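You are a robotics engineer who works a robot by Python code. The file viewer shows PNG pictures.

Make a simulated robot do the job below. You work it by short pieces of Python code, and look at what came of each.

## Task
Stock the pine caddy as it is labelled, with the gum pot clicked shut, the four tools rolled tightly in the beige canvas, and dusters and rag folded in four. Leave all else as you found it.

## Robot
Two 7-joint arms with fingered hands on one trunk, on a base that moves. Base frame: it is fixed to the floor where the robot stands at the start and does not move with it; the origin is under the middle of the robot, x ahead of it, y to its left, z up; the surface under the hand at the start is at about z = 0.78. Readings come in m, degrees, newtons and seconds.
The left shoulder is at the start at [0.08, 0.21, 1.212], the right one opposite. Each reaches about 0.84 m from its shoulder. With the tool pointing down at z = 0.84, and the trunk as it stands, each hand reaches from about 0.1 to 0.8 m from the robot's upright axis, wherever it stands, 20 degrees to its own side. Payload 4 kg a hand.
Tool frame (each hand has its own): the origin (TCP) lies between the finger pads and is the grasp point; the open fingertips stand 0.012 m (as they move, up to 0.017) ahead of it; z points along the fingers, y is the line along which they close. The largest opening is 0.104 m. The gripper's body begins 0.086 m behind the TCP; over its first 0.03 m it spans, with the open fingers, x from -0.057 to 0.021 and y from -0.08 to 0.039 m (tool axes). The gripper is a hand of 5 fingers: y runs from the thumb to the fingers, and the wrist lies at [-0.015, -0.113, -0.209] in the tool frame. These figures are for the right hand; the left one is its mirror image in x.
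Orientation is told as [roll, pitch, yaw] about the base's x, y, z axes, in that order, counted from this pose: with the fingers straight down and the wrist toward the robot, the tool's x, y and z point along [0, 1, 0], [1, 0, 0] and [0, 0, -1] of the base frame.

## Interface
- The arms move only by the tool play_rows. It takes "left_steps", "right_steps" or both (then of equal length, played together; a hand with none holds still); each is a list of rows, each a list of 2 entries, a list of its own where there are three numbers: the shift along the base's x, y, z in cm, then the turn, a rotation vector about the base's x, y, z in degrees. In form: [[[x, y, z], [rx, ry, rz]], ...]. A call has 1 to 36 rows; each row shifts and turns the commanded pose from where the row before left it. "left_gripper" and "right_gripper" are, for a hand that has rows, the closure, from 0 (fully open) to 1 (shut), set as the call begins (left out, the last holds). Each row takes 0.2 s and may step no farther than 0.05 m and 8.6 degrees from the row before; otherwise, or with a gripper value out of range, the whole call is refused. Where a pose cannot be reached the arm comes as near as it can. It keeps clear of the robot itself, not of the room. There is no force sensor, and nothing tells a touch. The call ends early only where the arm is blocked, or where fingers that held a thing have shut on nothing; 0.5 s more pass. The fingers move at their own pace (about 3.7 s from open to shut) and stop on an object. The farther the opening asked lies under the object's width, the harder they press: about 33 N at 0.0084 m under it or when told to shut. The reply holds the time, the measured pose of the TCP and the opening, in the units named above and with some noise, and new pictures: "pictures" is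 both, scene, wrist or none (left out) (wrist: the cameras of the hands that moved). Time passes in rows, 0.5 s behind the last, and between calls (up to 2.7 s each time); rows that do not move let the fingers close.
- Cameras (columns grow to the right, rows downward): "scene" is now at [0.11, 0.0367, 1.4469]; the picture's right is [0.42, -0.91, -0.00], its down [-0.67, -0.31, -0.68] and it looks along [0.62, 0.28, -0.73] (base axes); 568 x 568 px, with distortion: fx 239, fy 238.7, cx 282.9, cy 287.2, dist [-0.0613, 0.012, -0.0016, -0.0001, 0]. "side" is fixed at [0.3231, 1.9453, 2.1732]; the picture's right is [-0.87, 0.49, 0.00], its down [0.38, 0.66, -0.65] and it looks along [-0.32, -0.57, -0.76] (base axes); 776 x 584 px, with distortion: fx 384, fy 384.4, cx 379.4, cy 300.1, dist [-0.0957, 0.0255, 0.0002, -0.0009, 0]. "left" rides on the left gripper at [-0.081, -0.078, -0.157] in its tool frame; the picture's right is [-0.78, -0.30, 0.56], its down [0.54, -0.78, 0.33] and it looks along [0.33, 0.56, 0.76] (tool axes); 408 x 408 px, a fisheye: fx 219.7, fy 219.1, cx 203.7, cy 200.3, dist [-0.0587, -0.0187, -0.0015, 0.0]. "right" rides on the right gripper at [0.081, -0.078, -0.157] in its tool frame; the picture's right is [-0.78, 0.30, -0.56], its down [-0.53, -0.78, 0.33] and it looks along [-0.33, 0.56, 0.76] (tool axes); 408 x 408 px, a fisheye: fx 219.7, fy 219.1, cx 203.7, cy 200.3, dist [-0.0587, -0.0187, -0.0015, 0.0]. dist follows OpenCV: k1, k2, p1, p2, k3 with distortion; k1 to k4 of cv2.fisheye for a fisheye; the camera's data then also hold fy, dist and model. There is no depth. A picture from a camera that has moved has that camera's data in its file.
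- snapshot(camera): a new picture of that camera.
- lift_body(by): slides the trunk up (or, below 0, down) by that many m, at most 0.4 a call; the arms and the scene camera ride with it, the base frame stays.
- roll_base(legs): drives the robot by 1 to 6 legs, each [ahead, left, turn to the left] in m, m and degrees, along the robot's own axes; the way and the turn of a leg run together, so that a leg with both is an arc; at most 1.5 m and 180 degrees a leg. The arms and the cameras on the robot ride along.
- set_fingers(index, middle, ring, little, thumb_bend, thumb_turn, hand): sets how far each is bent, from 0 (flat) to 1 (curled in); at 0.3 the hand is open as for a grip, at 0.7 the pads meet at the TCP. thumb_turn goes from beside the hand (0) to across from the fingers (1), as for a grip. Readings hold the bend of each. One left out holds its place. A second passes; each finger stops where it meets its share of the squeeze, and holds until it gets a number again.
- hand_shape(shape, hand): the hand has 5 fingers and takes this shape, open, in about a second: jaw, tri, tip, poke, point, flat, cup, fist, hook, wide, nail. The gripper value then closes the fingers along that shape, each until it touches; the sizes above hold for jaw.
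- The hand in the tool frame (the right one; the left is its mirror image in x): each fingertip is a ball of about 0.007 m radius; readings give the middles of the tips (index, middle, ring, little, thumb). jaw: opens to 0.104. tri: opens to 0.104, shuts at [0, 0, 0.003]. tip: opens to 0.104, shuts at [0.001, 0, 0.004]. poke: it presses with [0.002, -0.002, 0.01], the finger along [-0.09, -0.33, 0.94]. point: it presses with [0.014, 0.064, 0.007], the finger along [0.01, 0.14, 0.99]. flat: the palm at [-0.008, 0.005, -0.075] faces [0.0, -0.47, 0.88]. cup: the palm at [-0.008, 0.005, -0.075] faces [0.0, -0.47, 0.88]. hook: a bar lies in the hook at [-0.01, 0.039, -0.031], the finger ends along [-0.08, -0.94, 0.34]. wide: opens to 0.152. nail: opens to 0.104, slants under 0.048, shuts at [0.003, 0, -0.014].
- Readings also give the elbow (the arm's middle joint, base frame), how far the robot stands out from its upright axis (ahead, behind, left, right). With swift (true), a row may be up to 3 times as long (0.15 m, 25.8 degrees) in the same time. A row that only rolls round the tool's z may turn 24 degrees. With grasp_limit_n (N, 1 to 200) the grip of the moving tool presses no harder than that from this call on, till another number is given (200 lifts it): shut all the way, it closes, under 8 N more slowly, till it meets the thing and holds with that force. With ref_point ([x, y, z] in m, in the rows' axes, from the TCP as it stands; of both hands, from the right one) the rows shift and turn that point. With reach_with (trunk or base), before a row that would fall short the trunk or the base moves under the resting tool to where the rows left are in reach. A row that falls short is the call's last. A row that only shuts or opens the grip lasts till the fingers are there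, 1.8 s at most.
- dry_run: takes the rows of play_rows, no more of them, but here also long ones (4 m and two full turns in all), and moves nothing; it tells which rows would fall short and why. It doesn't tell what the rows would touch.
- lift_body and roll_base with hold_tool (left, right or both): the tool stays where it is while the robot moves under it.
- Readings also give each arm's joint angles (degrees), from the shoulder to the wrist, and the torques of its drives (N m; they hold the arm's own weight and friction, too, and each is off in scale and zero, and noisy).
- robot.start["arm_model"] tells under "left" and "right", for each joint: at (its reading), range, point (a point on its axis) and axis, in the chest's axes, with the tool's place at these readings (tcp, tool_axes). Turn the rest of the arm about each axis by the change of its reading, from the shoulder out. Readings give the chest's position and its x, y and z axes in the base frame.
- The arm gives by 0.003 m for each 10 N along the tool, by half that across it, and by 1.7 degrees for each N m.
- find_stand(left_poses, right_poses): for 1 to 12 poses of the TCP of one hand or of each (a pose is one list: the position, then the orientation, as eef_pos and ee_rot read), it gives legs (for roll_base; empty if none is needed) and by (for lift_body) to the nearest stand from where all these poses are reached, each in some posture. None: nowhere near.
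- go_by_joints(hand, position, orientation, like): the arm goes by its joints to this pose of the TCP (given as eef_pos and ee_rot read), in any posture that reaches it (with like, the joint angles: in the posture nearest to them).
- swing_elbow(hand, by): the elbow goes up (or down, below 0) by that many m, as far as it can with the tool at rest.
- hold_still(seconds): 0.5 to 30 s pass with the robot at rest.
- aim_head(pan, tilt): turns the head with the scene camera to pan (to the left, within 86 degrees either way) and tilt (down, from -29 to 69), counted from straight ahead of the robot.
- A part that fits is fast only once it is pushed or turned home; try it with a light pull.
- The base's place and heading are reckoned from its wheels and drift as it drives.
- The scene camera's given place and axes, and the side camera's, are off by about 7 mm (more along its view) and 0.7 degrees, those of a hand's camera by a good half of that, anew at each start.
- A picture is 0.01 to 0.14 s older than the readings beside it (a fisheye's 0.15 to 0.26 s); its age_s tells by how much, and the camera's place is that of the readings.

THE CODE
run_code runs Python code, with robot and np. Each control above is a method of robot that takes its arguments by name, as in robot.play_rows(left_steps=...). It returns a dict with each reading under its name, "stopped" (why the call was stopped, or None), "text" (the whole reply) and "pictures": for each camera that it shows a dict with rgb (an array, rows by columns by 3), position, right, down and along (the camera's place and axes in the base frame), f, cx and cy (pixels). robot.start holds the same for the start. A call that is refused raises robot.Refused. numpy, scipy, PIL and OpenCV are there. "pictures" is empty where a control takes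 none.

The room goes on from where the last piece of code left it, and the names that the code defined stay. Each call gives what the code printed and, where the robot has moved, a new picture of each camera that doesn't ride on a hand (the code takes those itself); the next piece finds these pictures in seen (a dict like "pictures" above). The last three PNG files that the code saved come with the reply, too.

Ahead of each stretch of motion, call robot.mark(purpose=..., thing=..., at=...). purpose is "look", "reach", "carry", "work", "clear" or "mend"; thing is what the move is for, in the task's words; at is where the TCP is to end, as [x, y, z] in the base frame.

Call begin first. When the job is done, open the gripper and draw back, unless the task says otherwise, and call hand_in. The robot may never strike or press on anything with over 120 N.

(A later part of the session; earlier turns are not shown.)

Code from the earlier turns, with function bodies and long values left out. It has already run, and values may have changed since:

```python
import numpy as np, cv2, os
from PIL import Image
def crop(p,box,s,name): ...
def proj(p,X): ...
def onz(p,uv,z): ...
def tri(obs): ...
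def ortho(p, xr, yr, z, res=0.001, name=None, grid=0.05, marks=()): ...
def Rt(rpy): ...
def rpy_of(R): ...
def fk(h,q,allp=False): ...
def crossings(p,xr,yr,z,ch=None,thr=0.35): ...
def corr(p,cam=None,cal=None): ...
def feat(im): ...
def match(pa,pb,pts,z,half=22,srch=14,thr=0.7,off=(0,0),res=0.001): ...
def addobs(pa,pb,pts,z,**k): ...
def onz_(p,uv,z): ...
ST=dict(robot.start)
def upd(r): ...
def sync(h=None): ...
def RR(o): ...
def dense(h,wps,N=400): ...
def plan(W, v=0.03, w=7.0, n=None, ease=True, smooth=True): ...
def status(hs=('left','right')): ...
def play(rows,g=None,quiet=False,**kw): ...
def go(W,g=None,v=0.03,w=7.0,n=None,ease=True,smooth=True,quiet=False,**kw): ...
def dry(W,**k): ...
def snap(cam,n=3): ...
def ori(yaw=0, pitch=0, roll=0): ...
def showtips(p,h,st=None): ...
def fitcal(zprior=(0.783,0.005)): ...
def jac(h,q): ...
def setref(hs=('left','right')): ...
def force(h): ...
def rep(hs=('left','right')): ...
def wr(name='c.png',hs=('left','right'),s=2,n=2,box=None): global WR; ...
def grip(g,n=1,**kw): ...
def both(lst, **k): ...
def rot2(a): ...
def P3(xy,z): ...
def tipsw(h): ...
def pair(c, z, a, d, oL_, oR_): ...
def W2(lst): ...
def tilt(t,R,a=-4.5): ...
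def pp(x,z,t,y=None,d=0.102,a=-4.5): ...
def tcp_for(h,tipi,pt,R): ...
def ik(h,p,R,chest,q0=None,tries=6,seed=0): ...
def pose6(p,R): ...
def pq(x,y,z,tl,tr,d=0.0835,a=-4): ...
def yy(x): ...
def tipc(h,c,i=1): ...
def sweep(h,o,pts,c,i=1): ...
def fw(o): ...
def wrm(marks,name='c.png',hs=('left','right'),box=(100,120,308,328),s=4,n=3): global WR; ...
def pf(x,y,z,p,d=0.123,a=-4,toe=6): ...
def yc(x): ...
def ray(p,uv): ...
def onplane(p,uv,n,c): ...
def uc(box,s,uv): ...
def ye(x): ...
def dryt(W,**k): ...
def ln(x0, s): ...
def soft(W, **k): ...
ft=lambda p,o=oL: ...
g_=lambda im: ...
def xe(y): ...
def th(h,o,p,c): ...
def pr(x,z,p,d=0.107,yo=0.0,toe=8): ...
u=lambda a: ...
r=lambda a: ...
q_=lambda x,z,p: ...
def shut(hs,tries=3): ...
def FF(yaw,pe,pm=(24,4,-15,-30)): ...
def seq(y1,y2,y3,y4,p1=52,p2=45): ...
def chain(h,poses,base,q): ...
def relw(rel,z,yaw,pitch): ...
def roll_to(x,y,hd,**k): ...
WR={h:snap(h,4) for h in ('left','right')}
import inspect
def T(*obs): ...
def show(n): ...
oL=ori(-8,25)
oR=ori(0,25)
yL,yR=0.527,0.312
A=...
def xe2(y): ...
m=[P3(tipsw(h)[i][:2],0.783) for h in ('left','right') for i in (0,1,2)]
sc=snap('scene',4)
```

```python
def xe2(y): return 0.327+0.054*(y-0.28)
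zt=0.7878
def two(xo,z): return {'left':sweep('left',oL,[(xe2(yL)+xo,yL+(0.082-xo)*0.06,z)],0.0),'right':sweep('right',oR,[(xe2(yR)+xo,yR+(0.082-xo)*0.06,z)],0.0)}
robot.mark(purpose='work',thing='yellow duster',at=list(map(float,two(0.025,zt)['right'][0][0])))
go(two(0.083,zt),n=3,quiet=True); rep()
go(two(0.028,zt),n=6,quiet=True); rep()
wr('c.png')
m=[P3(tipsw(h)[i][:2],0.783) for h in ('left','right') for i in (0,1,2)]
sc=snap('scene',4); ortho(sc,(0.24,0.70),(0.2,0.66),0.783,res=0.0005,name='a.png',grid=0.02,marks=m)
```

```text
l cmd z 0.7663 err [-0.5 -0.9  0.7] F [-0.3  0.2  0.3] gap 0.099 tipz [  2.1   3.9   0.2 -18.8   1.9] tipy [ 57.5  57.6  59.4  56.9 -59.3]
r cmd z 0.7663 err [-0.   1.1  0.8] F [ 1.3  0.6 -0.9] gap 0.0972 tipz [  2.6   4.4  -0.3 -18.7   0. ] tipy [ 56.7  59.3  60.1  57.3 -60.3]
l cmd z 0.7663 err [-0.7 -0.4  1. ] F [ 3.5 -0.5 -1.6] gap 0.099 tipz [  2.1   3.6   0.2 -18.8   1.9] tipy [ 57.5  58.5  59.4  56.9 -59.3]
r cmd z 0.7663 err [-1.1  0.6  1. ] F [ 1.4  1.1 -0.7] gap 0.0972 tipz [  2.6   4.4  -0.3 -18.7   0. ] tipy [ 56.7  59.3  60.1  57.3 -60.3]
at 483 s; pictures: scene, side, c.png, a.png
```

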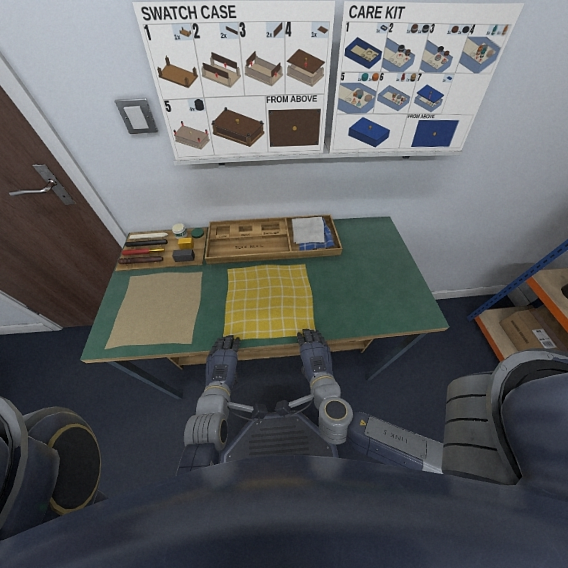

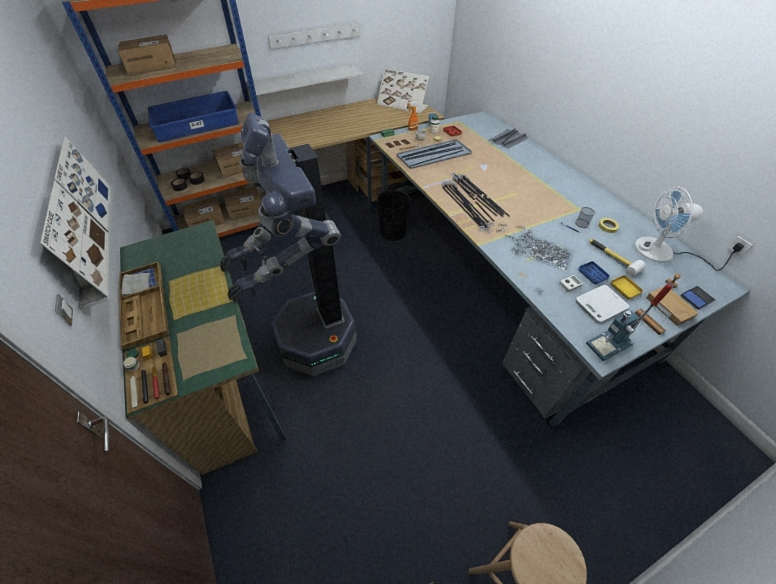

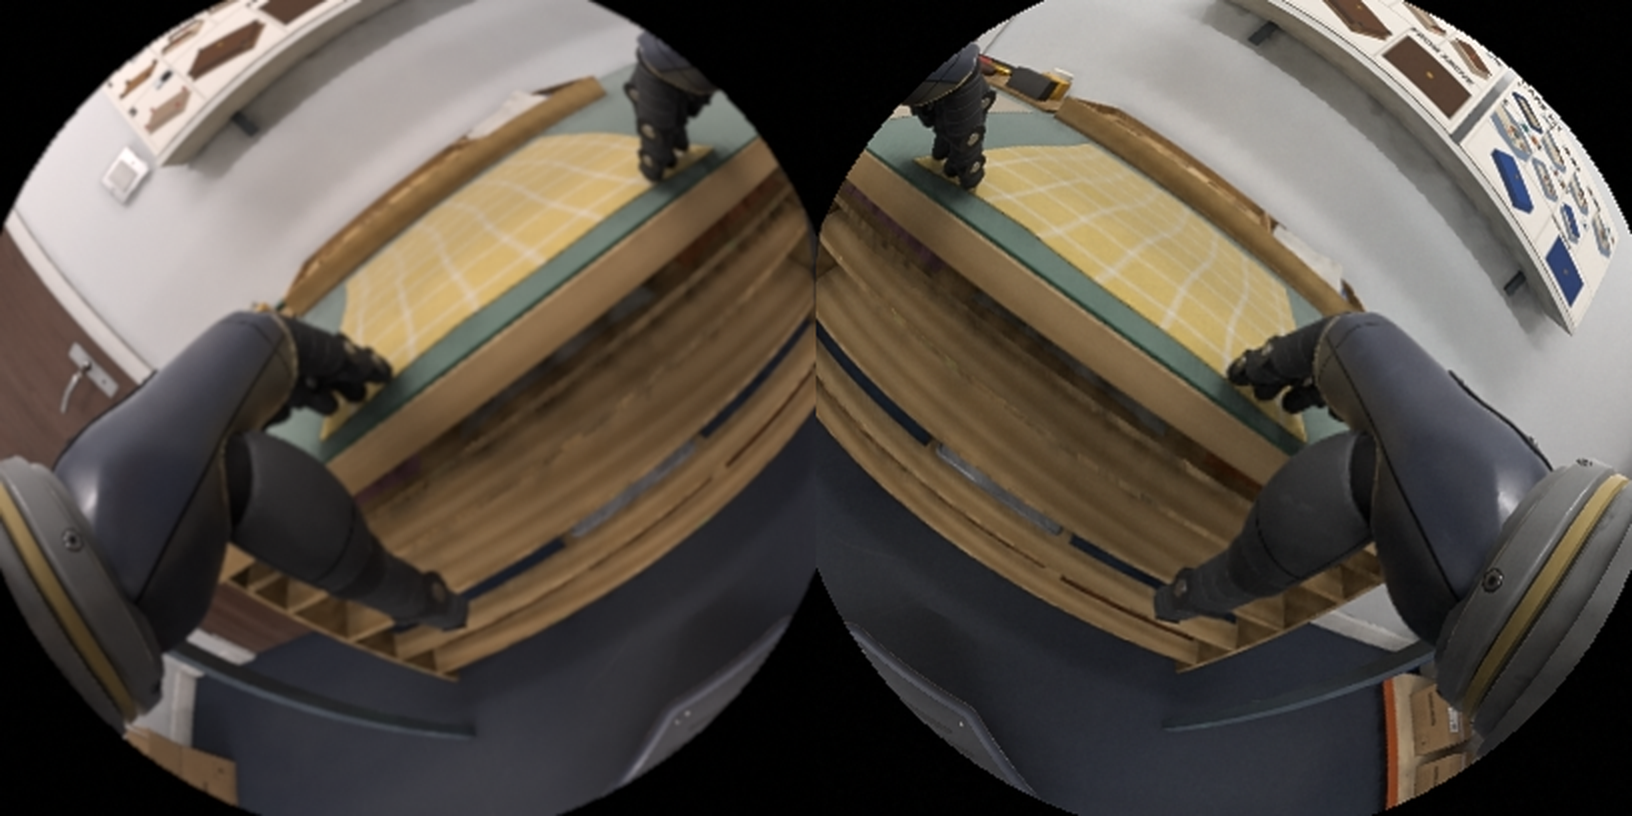

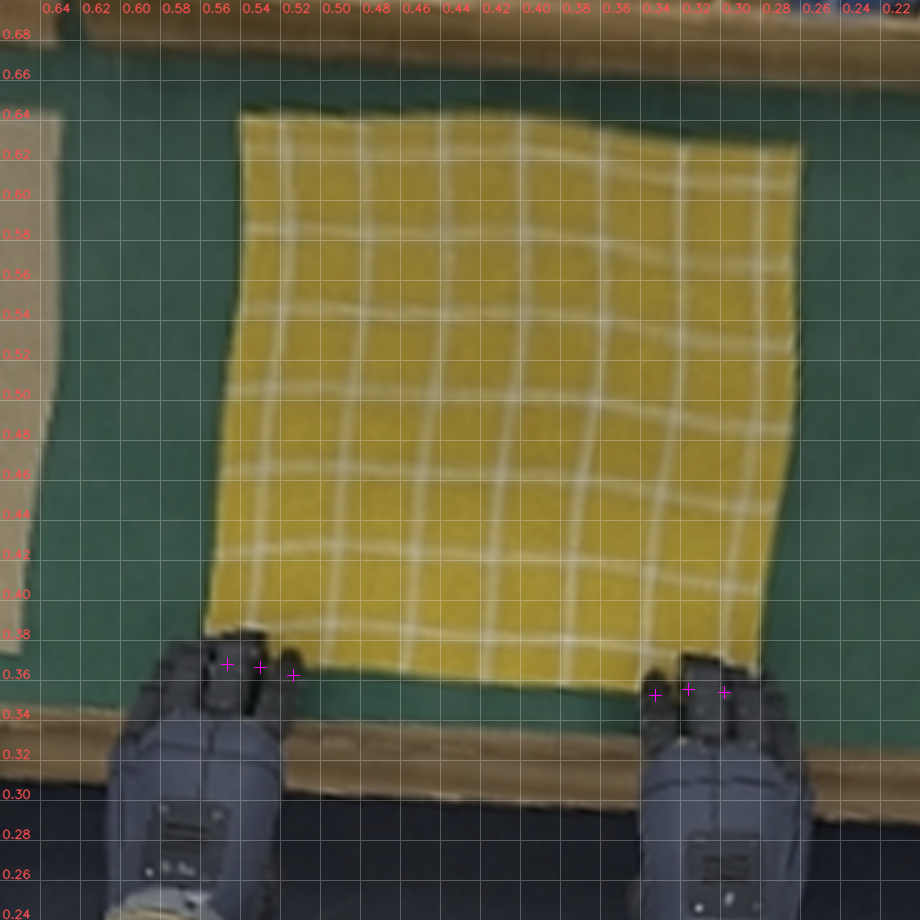

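```python
robot.mark(purpose='mend',thing='yellow duster',at=list(map(float,two(0.083,0.785)['right'][0][0])))
a,b,c=two(0.04,0.797),two(0.080,0.797),two(0.083,0.7853)
t0=ST.get('time')
go({h:a[h]+b[h] for h in a},n=4,quiet=True); setref()
go(c,n=2,quiet=True); rep()
for h in ('left','right'): print(np.round(tipsw(h)[:,2],4))
print(ST['text'][:1500] if 'text' in ST else ST.keys())
```

```text
l cmd z 0.7638 err [-0.9 -0.8  1.4] F [-1.8  0.3  4.5] gap 0.0994 tipz [  3.4   4.5   0.2 -18.8   1.9] tipy [ 58.6  60.1  59.4  56.9 -59.3]
r cmd z 0.7638 err [-1.   0.9  1.9] F [-0.7 -0.3  4.2] gap 0.0972 tipz [  2.6   4.4  -0.3 -18.7   0. ] tipy [ 56.7  59.3  60.1  57.3 -60.3]
[0.787  0.7868 0.7904 0.8066 0.7382]
[0.7876 0.7871 0.7917 0.8071 0.7399]
time_s: 0.0
left_eef_pos: [0.2584, 0.3417, 0.9305]
left_ee_rot: [0.0, 0.1, 0.1]
left_finger_gap: 0.1037
left_shape: jaw
left_bend: [0.3, 0.3, 0.3, 0.3, 0.3, 0.97]
left_fingertips: [[-0.0055, 0.0582, 0.0027], [0.0112, 0.0586, 0.0041], [0.028, 0.06, -0.0004], [0.0432, 0.0574, -0.0198], [0.0, -0.0594, 0.001]]
left_joint angles: [-15.5, -17.5, 74.8, 138.7, 47.5, -101.7, -31.4]
left_joint torques: [-0.11, -1.26, 1.04, 4.13, 0.46, 0.78, -0.01]
left_elbow: [-0.017, 0.217, 0.927]
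right_eef_pos: [0.5311, 0.0225, 0.9995]
right_ee_rot: [-0.1, 0.1, 0.0]
right_finger_gap: 0.1037
right_shape: jaw
right_bend: [0.3, 0.3, 0.3, 0.3, 0.3, 0.97]
right_fingertips: [[0.0061, 0.057, 0.0031], [-0.011, 0.0579, 0.0039], [-0.028, 0.0587, -0.0006], [-0.0433, 0.0565, -0.0186], [-0.0003, -0.0594, 0.003]]
right_joint angles: [-5.5, 53.0, -41.0, 89.1, 8.2, -103.4, 45.8]
right_joint torques: [-0.18, 12.83, 2.69, 3.78, -0.59, 0.61, -0.08]
right_elbow: [0.311, -0.201, 1.02]
trunk travel left (down, up): [-0.587, 0.253]
robot x, y, heading: [0.0007, 0.002, -0.0]
stands out: [0.61, 0.27, 0.4, 0.28]
chest position: [0.0022, 0.0009, 1.2119]
chest axes: [[1.0, 0.0, -0.0018], [0.0, 1.0, -0.0007], [0.0018, 0.0007, 1.0]]
head pan, tilt: [24.7, 47.0]
at 487 s; pictures: scene, side
```

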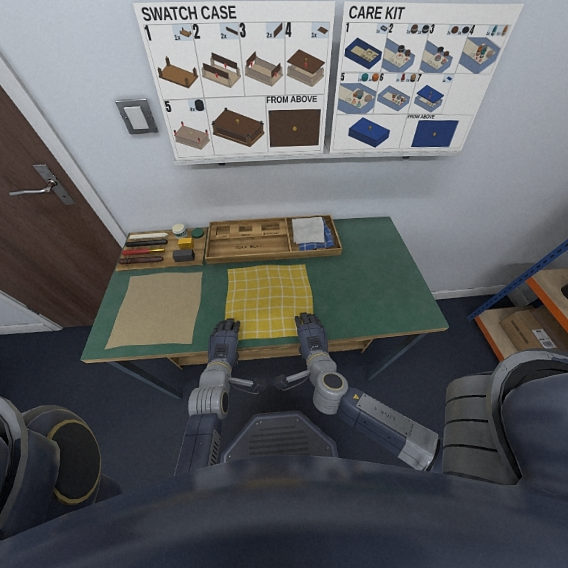

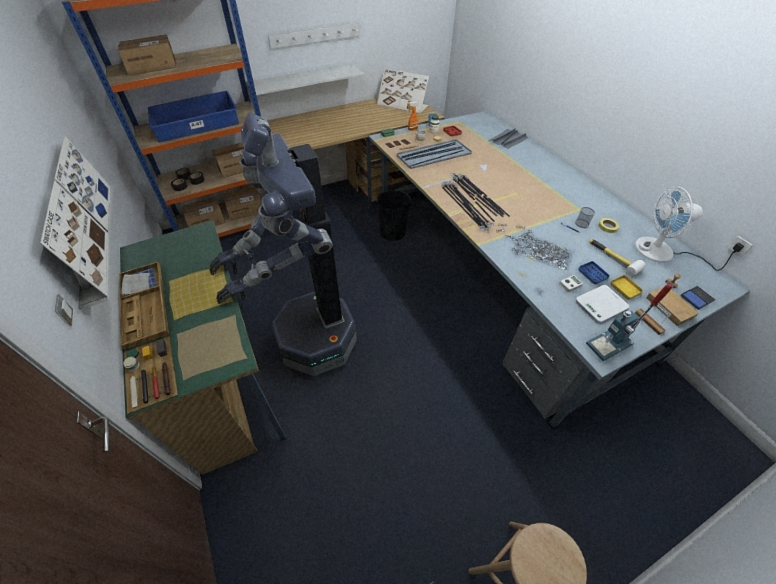

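```python
robot.mark(purpose='work',thing='yellow duster',at=list(map(float,two(0.028,0.7853)['right'][0][0])))
go(two(0.053,0.7853),n=4,quiet=True); rep()
m=[P3(tipsw(h)[i][:2],0.783) for h in ('left','right') for i in (0,1,2)]
sc=snap('scene',4); ortho(sc,(0.24,0.70),(0.2,0.66),0.783,res=0.0005,name='a.png',grid=0.02,marks=m)
wr('c.png')
```

```text
l cmd z 0.7638 err [-0.7 -1.3  1.5] F [ 0.4 -0.1  3.2] gap 0.0994 tipz [  3.4   4.4   0.2 -18.8   1.9] tipy [ 58.6  59.2  59.4  56.9 -59.3]
r cmd z 0.7638 err [-0.3  0.8  1.4] F [4.  1.5 0.5] gap 0.0954 tipz [  2.7   3.9  -0.3 -18.7   0. ] tipy [ 59.1  59.7  60.1  57.3 -60.3]
at 495 s; pictures: scene, side, a.png, c.png
```

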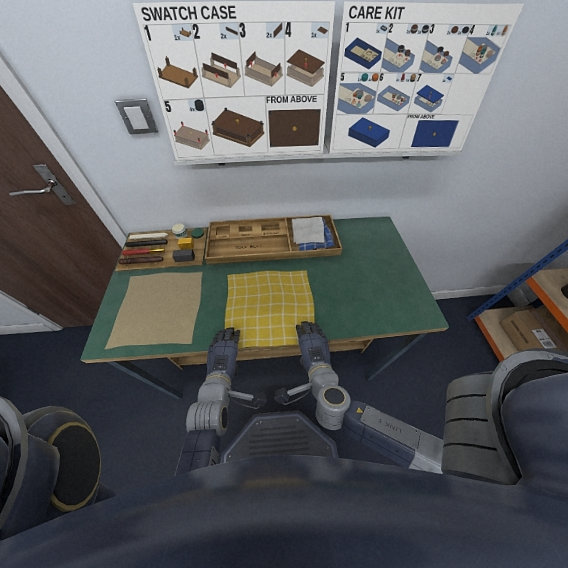

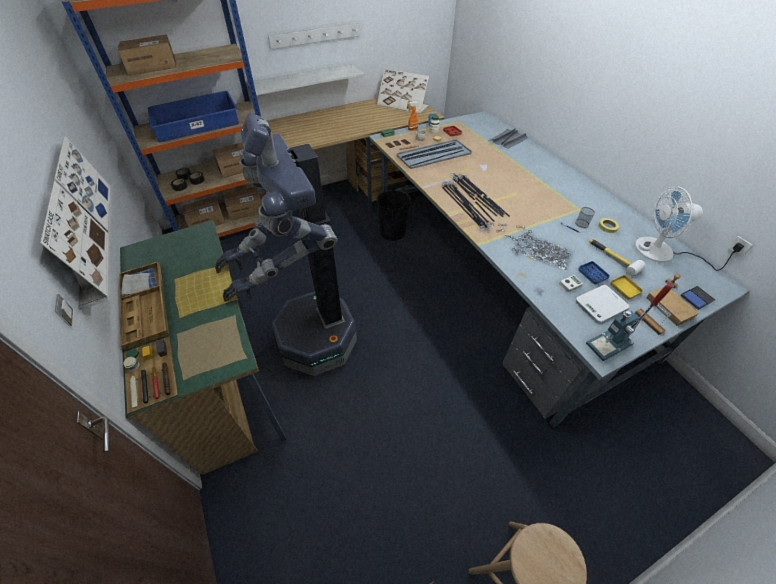

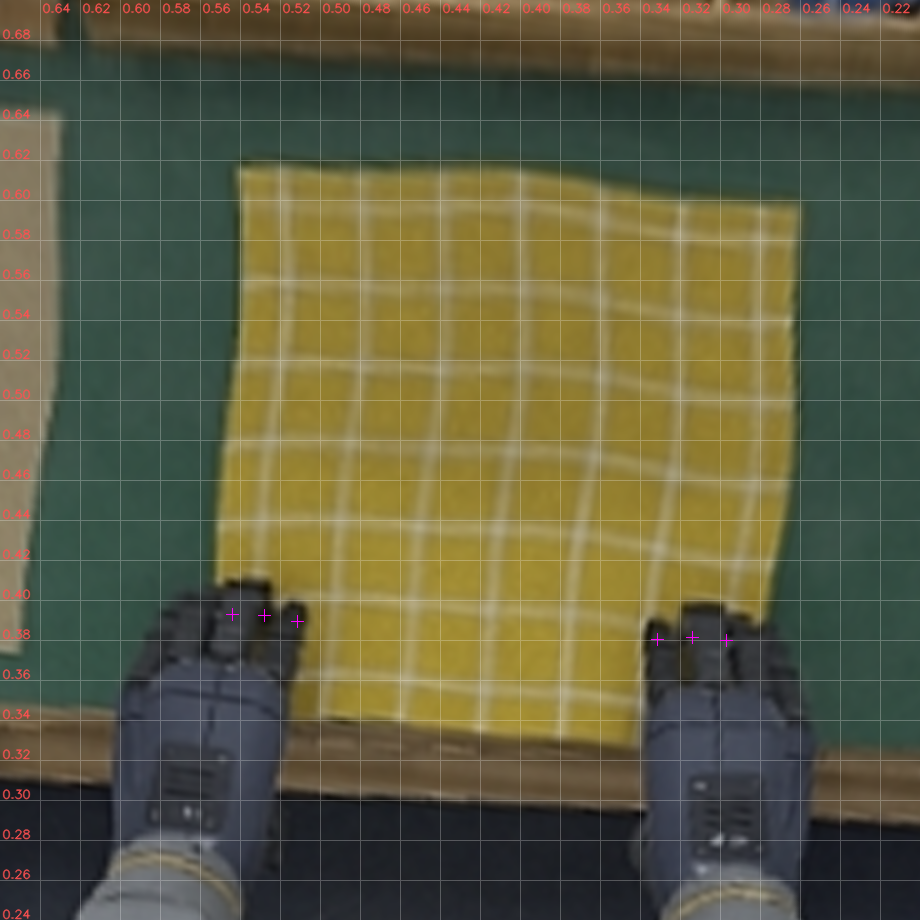

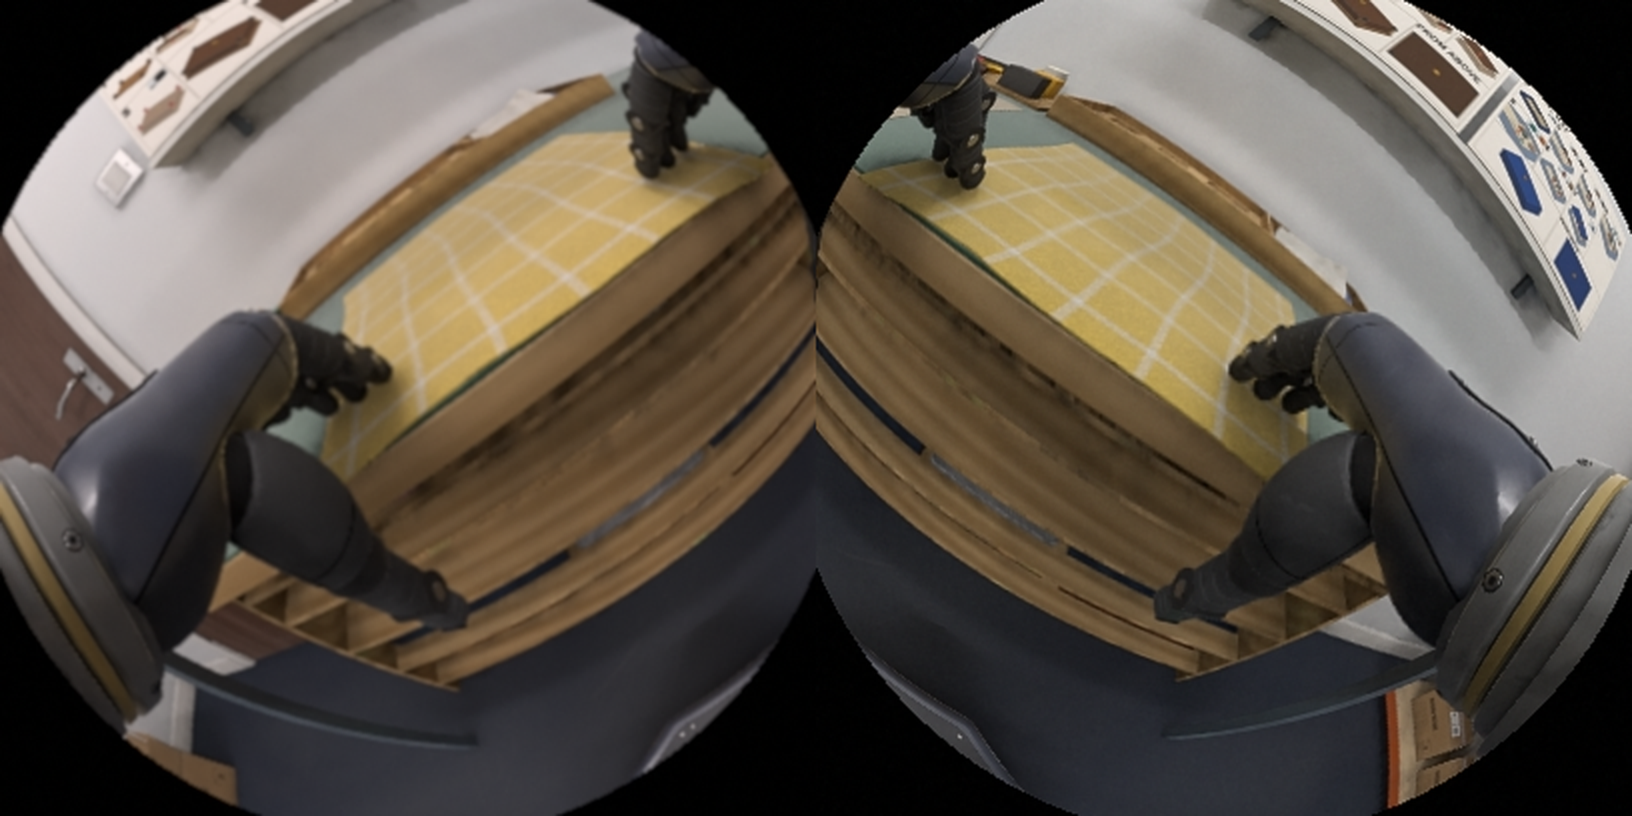

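```python
go(two(0.027,0.7853),n=4,quiet=True); rep()
oL2=ori(-12,55); oR2=ori(4,55)
yL2,yR2=0.549,0.300; c=0.35
WL=[sweep('left',ori(-9,32),[(xe2(yL)+0.024,yL+0.010,0.803)],0.1)[0],th('left',oL2,(xe2(yL2)-0.042,yL2+0.003,0.738),c),th('left',oL2,(xe2(yL2)-0.020,yL2+0.001,0.738),c)]
WRr=[sweep('right',ori(1,32),[(xe2(yR)+0.024,yR-0.004,0.803)],0.1)[0],th('right',oR2,(xe2(yR2)-0.042,yR2,0.738),c),th('right',oR2,(xe2(yR2)-0.020,yR2,0.738),c)]
for W_,h in ((WL,'left'),(WRr,'right')):
    print([np.round(p_+R_@tipc(h,c,1),3) for p_,R_ in W_],[np.round(p_+R_@tipc(h,0,1),3) for p_,R_ in W_])
print(dryt({'left':WL,'right':WRr}))
wr('c.png')
```

```text
l cmd z 0.7638 err [-0.9 -0.2  1. ] F [ 3.4 -0.4  2.2] gap 0.1037 tipz [  3.4   3.2   0.2 -18.8   1.9] tipy [ 58.6  60.1  59.4  56.9 -59.3]
r cmd z 0.7638 err [-0.5  1.1  1.4] F [4.9 1.9 1.6] gap 0.0954 tipz [  2.7   3.9  -0.3 -18.7   0. ] tipy [ 59.1  59.7  60.1  57.3 -60.3]
[array([0.353, 0.539, 0.796]), array([0.349, 0.553, 0.805]), array([0.371, 0.551, 0.805])] [array([0.369, 0.536, 0.806]), array([0.359, 0.551, 0.82 ]), array([0.381, 0.549, 0.82 ])]
[array([0.342, 0.308, 0.796]), array([0.335, 0.292, 0.805]), array([0.357, 0.292, 0.805])] [array([0.357, 0.308, 0.806]), array([0.345, 0.293, 0.82 ]), array([0.367, 0.293, 0.82 ])]
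every row is in reach
at 502 s; pictures: scene, side, c.png
```

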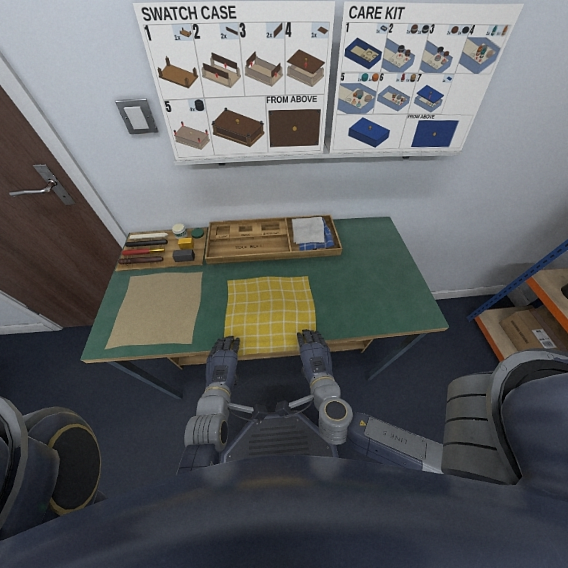

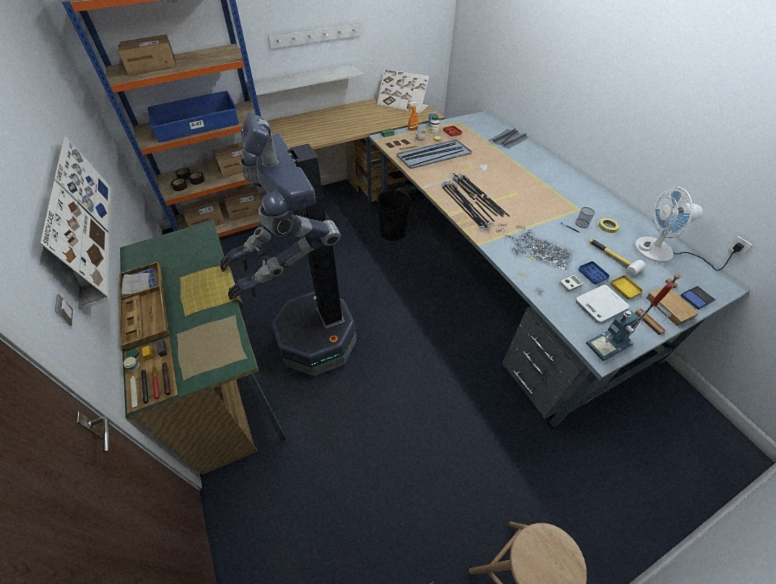

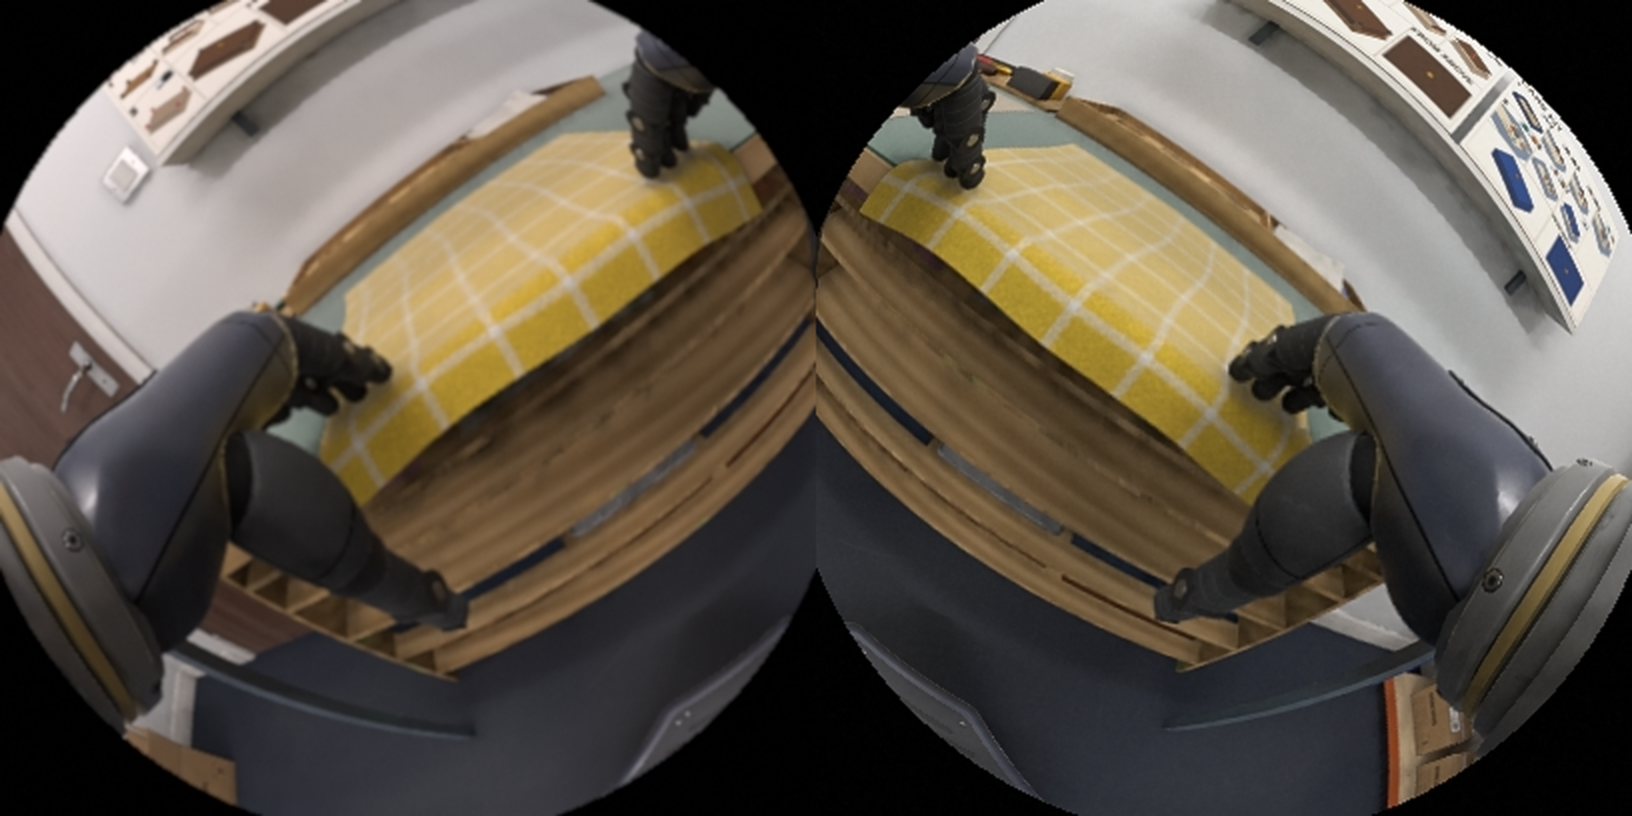

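```python
Lp=lambda a:uc((0,0),2,a); Rp=lambda a:uc((0,0),2,(a[0]-816,a[1]))
for a,b in [((383,478),(883,222)),((445,428),(929,248)),((522,372),(982,290)),((594,327),(1043,343)),((660,278),(1113,394)),((712,240),(1180,447)),((745,220),(1243,497))]:
    X,e=tri([(WR['left'],Lp(a)),(WR['right'],Rp(b))]); print(X,np.round(X[0]-xe2(X[1]),4),e)
for h,uv in (('right',Rp((861,210))),('left',Lp((762,210)))):
    print(onz(WR[h],uv,0.752))
```

```text
[0.3163 0.5355 0.7657] -0.0245 [array([1.1, 1.2]), array([ 0.7, -1.3])]
[0.3233 0.5013 0.7636] -0.0157 [array([0.3, 0.3]), array([ 0.2, -0.4])]
[0.3159 0.4603 0.7671] -0.0208 [array([0.3, 0.3]), array([ 0.2, -0.4])]
[0.318  0.423  0.7606] -0.0167 [array([0.1, 0.1]), array([ 0.1, -0.2])]
[0.3119 0.3845 0.7626] -0.0207 [array([-0.2, -0.2]), array([-0.2,  0.3])]
[0.308  0.3466 0.7611] -0.0226 [array([0.1, 0.1]), array([ 0.1, -0.1])]
[0.333  0.2864 0.7348] 0.0057 [array([0.4, 0.4]), array([ 0.3, -0.5])]
[[0.3288 0.5718 0.752 ]]
[[0.3075 0.2929 0.752 ]]
at 502 s; pictures: none, as the robot has not moved
```

```python
c=0.35
def tp(h,dx,z): 
    y=yL2 if h=='left' else yR2; o=oL2 if h=='left' else oR2
    return th(h,o,(xe2(y)+dx,y-dx*0.05,z),c)
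prof=[(-0.045,0.735),(-0.02,0.733),(-0.002,0.735),(-0.005,0.744),(-0.0100,0.756),(-0.0105,0.770)]
WL=[sweep('left',ori(-9,32),[(xe2(yL)+0.024,yL+0.010,0.806)],0.1)[0]]+[tp('left',*a) for a in prof]
WRr=[sweep('right',ori(1,32),[(xe2(yR)+0.024,yR-0.004,0.806)],0.1)[0]]+[tp('right',*a) for a in prof]
t=dryt({'left':WL,'right':WRr}); print(t)
if t.startswith('every'):
    robot.mark(purpose='reach',thing='yellow duster',at=list(map(float,WRr[-1][0])))
    go({'left':WL,'right':WRr},g={'left':c,'right':c},v=0.011,w=5)
    wr('c.png')
```

```text
every row is in reach
left pos [0.351, 0.5448, 0.8062] rot [0.4, -54.8, -12.3] gap 0.0691 err mm [-0.8 -0.3  0.6] q [1.5, -38.6, -7.5, 93.3, -6.1, 36.7, 0.1] tq [-0.47, -2.73, -0.13, 6.34, 0.03, 1.35, 0.03]
right pos [0.3384, 0.3021, 0.806] rot [0.3, -54.9, 3.6] gap 0.0677 err mm [-0.4  0.1  0.4] q [-70.5, -36.5, 8.0, 92.7, -108.6, -61.1, 130.6] tq [-0.37, -2.16, 1.04, 5.13, -0.97, -1.01, -0.02]
at 509 s; pictures: scene, side, c.png
```

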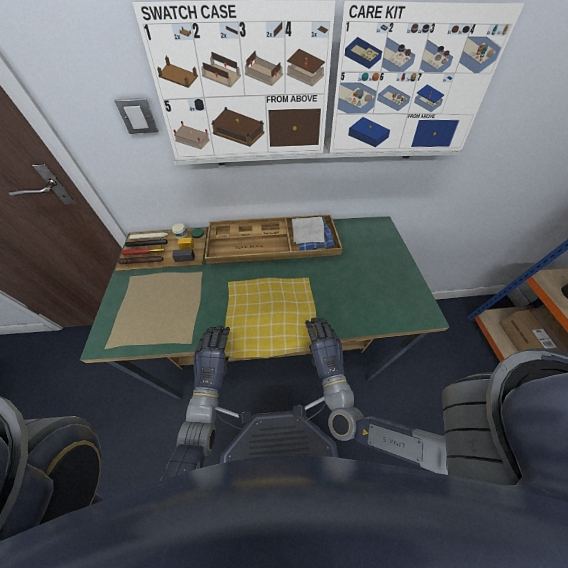

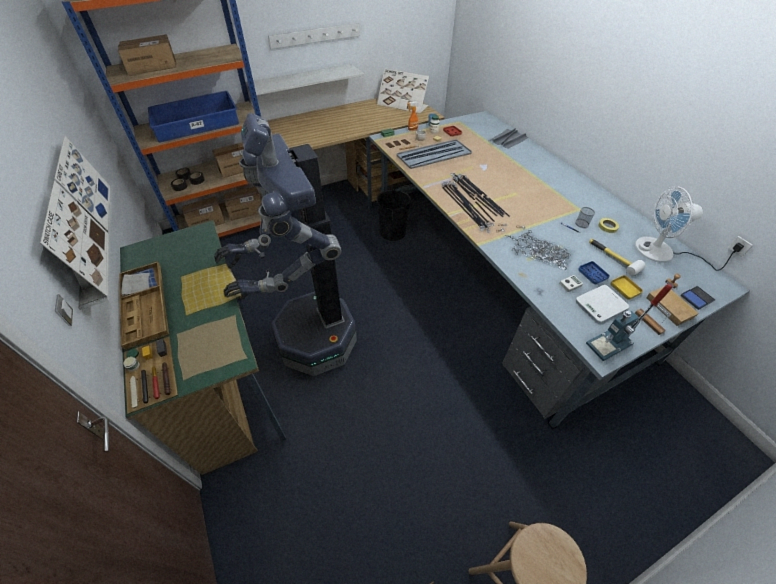

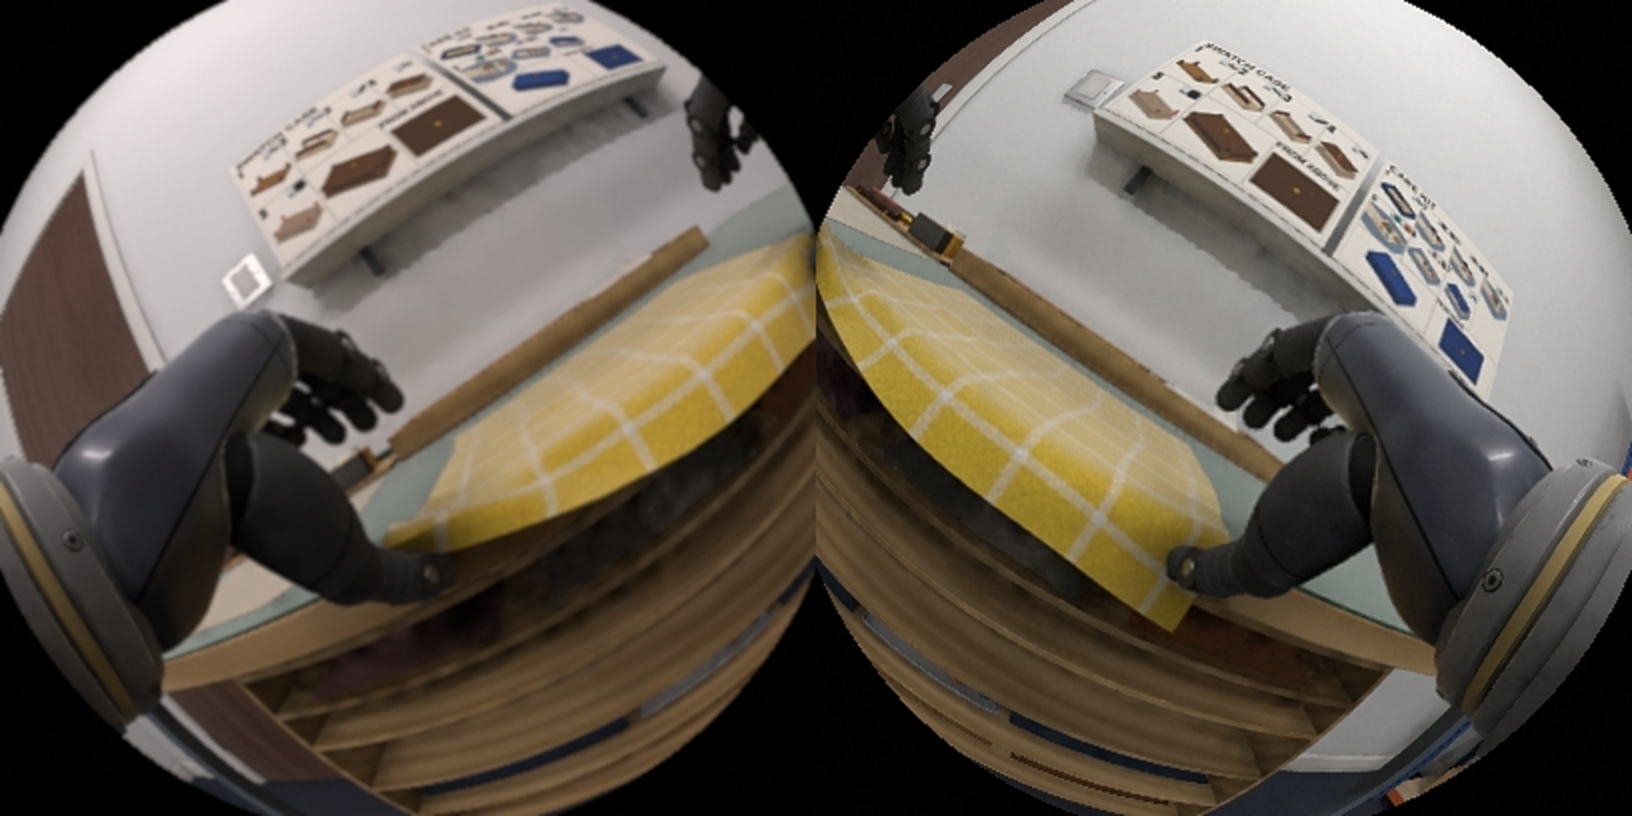

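```python
n_=np.array([1,-0.054,0]); 
for dx in (-0.012,-0.004,0.004):
    print(dx,[np.round(onplane(WR['right'],Rp(a),n_,0.327-0.054*0.28+dx),4) for a in [(1172,632),(1142,612),(1070,560),(990,497)]])
print(tipsw('right')[4],tipsw('left')[4])
a=cv2.resize(WR['right']['rgb'][230:340,110:230],None,fx=7,fy=7,interpolation=cv2.INTER_CUBIC); b=cv2.resize(WR['left']['rgb'][220:330,170:290],None,fx=7,fy=7,interpolation=cv2.INTER_CUBIC)
Image.fromarray(g_(np.hstack([b,a]))).save('a.png')
```

```text
-0.012 [array([0.3153, 0.2855, 0.7342]), array([0.3162, 0.303 , 0.7375]), array([0.3183, 0.3416, 0.7441]), array([0.3206, 0.3831, 0.7489])]
-0.004 [array([0.3231, 0.2813, 0.7294]), array([0.3241, 0.2996, 0.7329]), array([0.3262, 0.3401, 0.7397]), array([0.3286, 0.3837, 0.7448])]
0.004 [array([0.3308, 0.277 , 0.7246]), array([0.3319, 0.2962, 0.7282]), array([0.3342, 0.3387, 0.7354]), array([0.3366, 0.3843, 0.7407])]
[0.31661113 0.30104549 0.76974999] [0.32953768 0.54970496 0.76996396]
at 509 s; pictures: a.png
```

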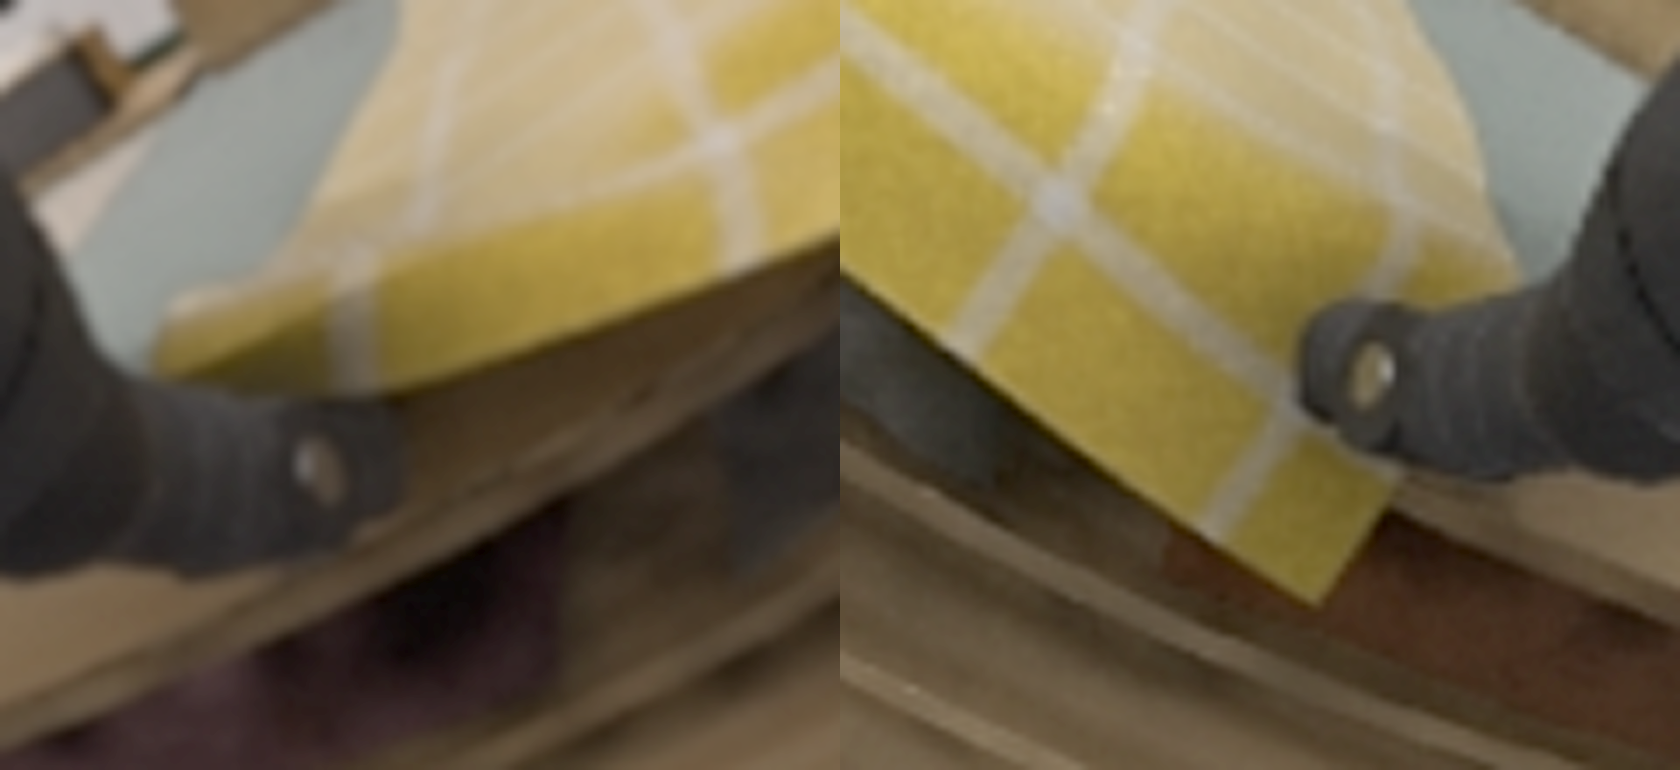

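```python
c2=0.1; y=0.301
def tr(dx,z,c=c2): return th('right',oR2,(xe2(y)+dx,y,z),c)
W1=[tr(-0.034,0.758,0.25),tr(-0.034,0.718),tr(-0.020,0.710),tr(0.006,0.711),tr(0.010,0.730),tr(0.002,0.741),tr(-0.012,0.750),tr(-0.024,0.768)]
t=dryt({'right':W1}); print(t)
if t.startswith('every'):
    robot.mark(purpose='mend',thing='yellow duster',at=list(map(float,W1[-1][0])))
    go({'right':W1},g={'right':c2},v=0.011)
    wr('c.png')
```

```text
every row is in reach
right pos [0.3321, 0.3034, 0.815] rot [0.3, -55.0, 3.6] gap 0.0947 err mm [-0.7  0.4  0.8] q [-69.6, -37.6, 6.6, 95.0, -108.3, -61.4, 129.1] tq [-0.16, -2.97, 0.86, 5.9, -0.97, -1.02, -0.01]
at 513 s; pictures: scene, side, c.png
```

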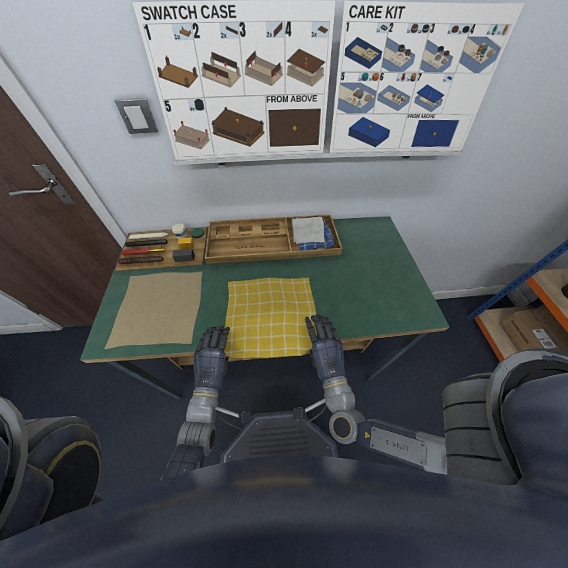

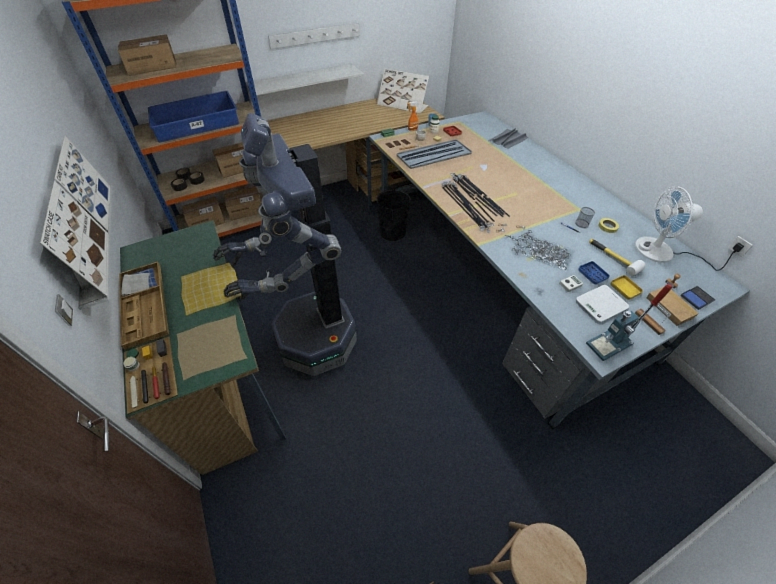

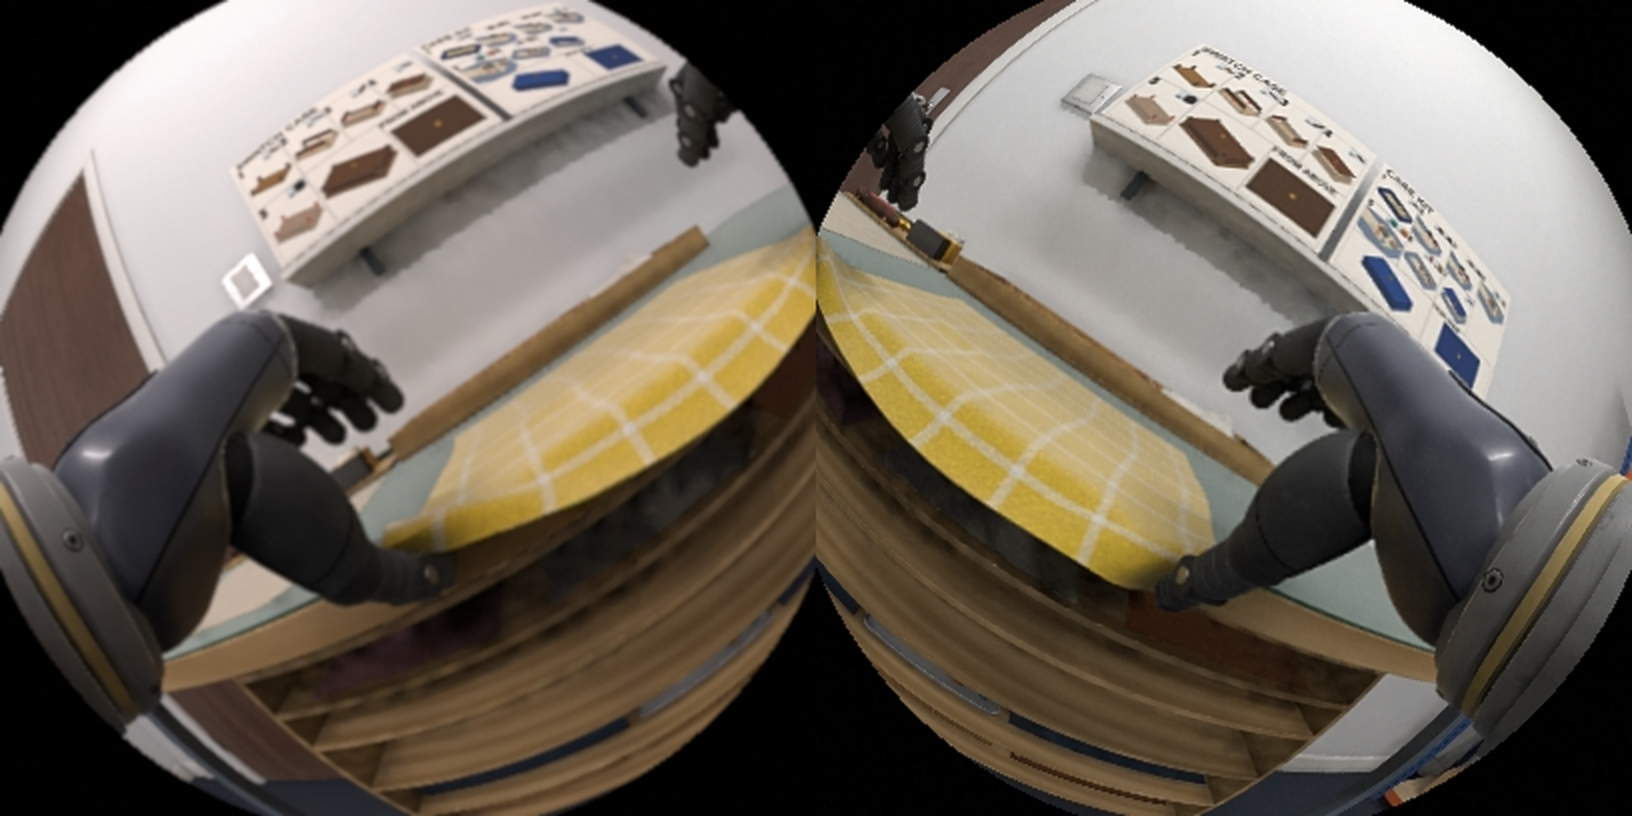

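```python
WR['right']=snap('right',6)
a=cv2.resize(WR['right']['rgb'][240:330,120:230],None,fx=9,fy=9,interpolation=cv2.INTER_CUBIC)
Image.fromarray(g_(a)).save('a.png')
sc=snap('scene',6); crop(sc,(280,310,350,380),12,'b.png')
sd=snap('side',8); crop(sd,(205,245,260,300),16,'c.png')
```

```text
at 513 s; pictures: a.png, b.png, c.png
```

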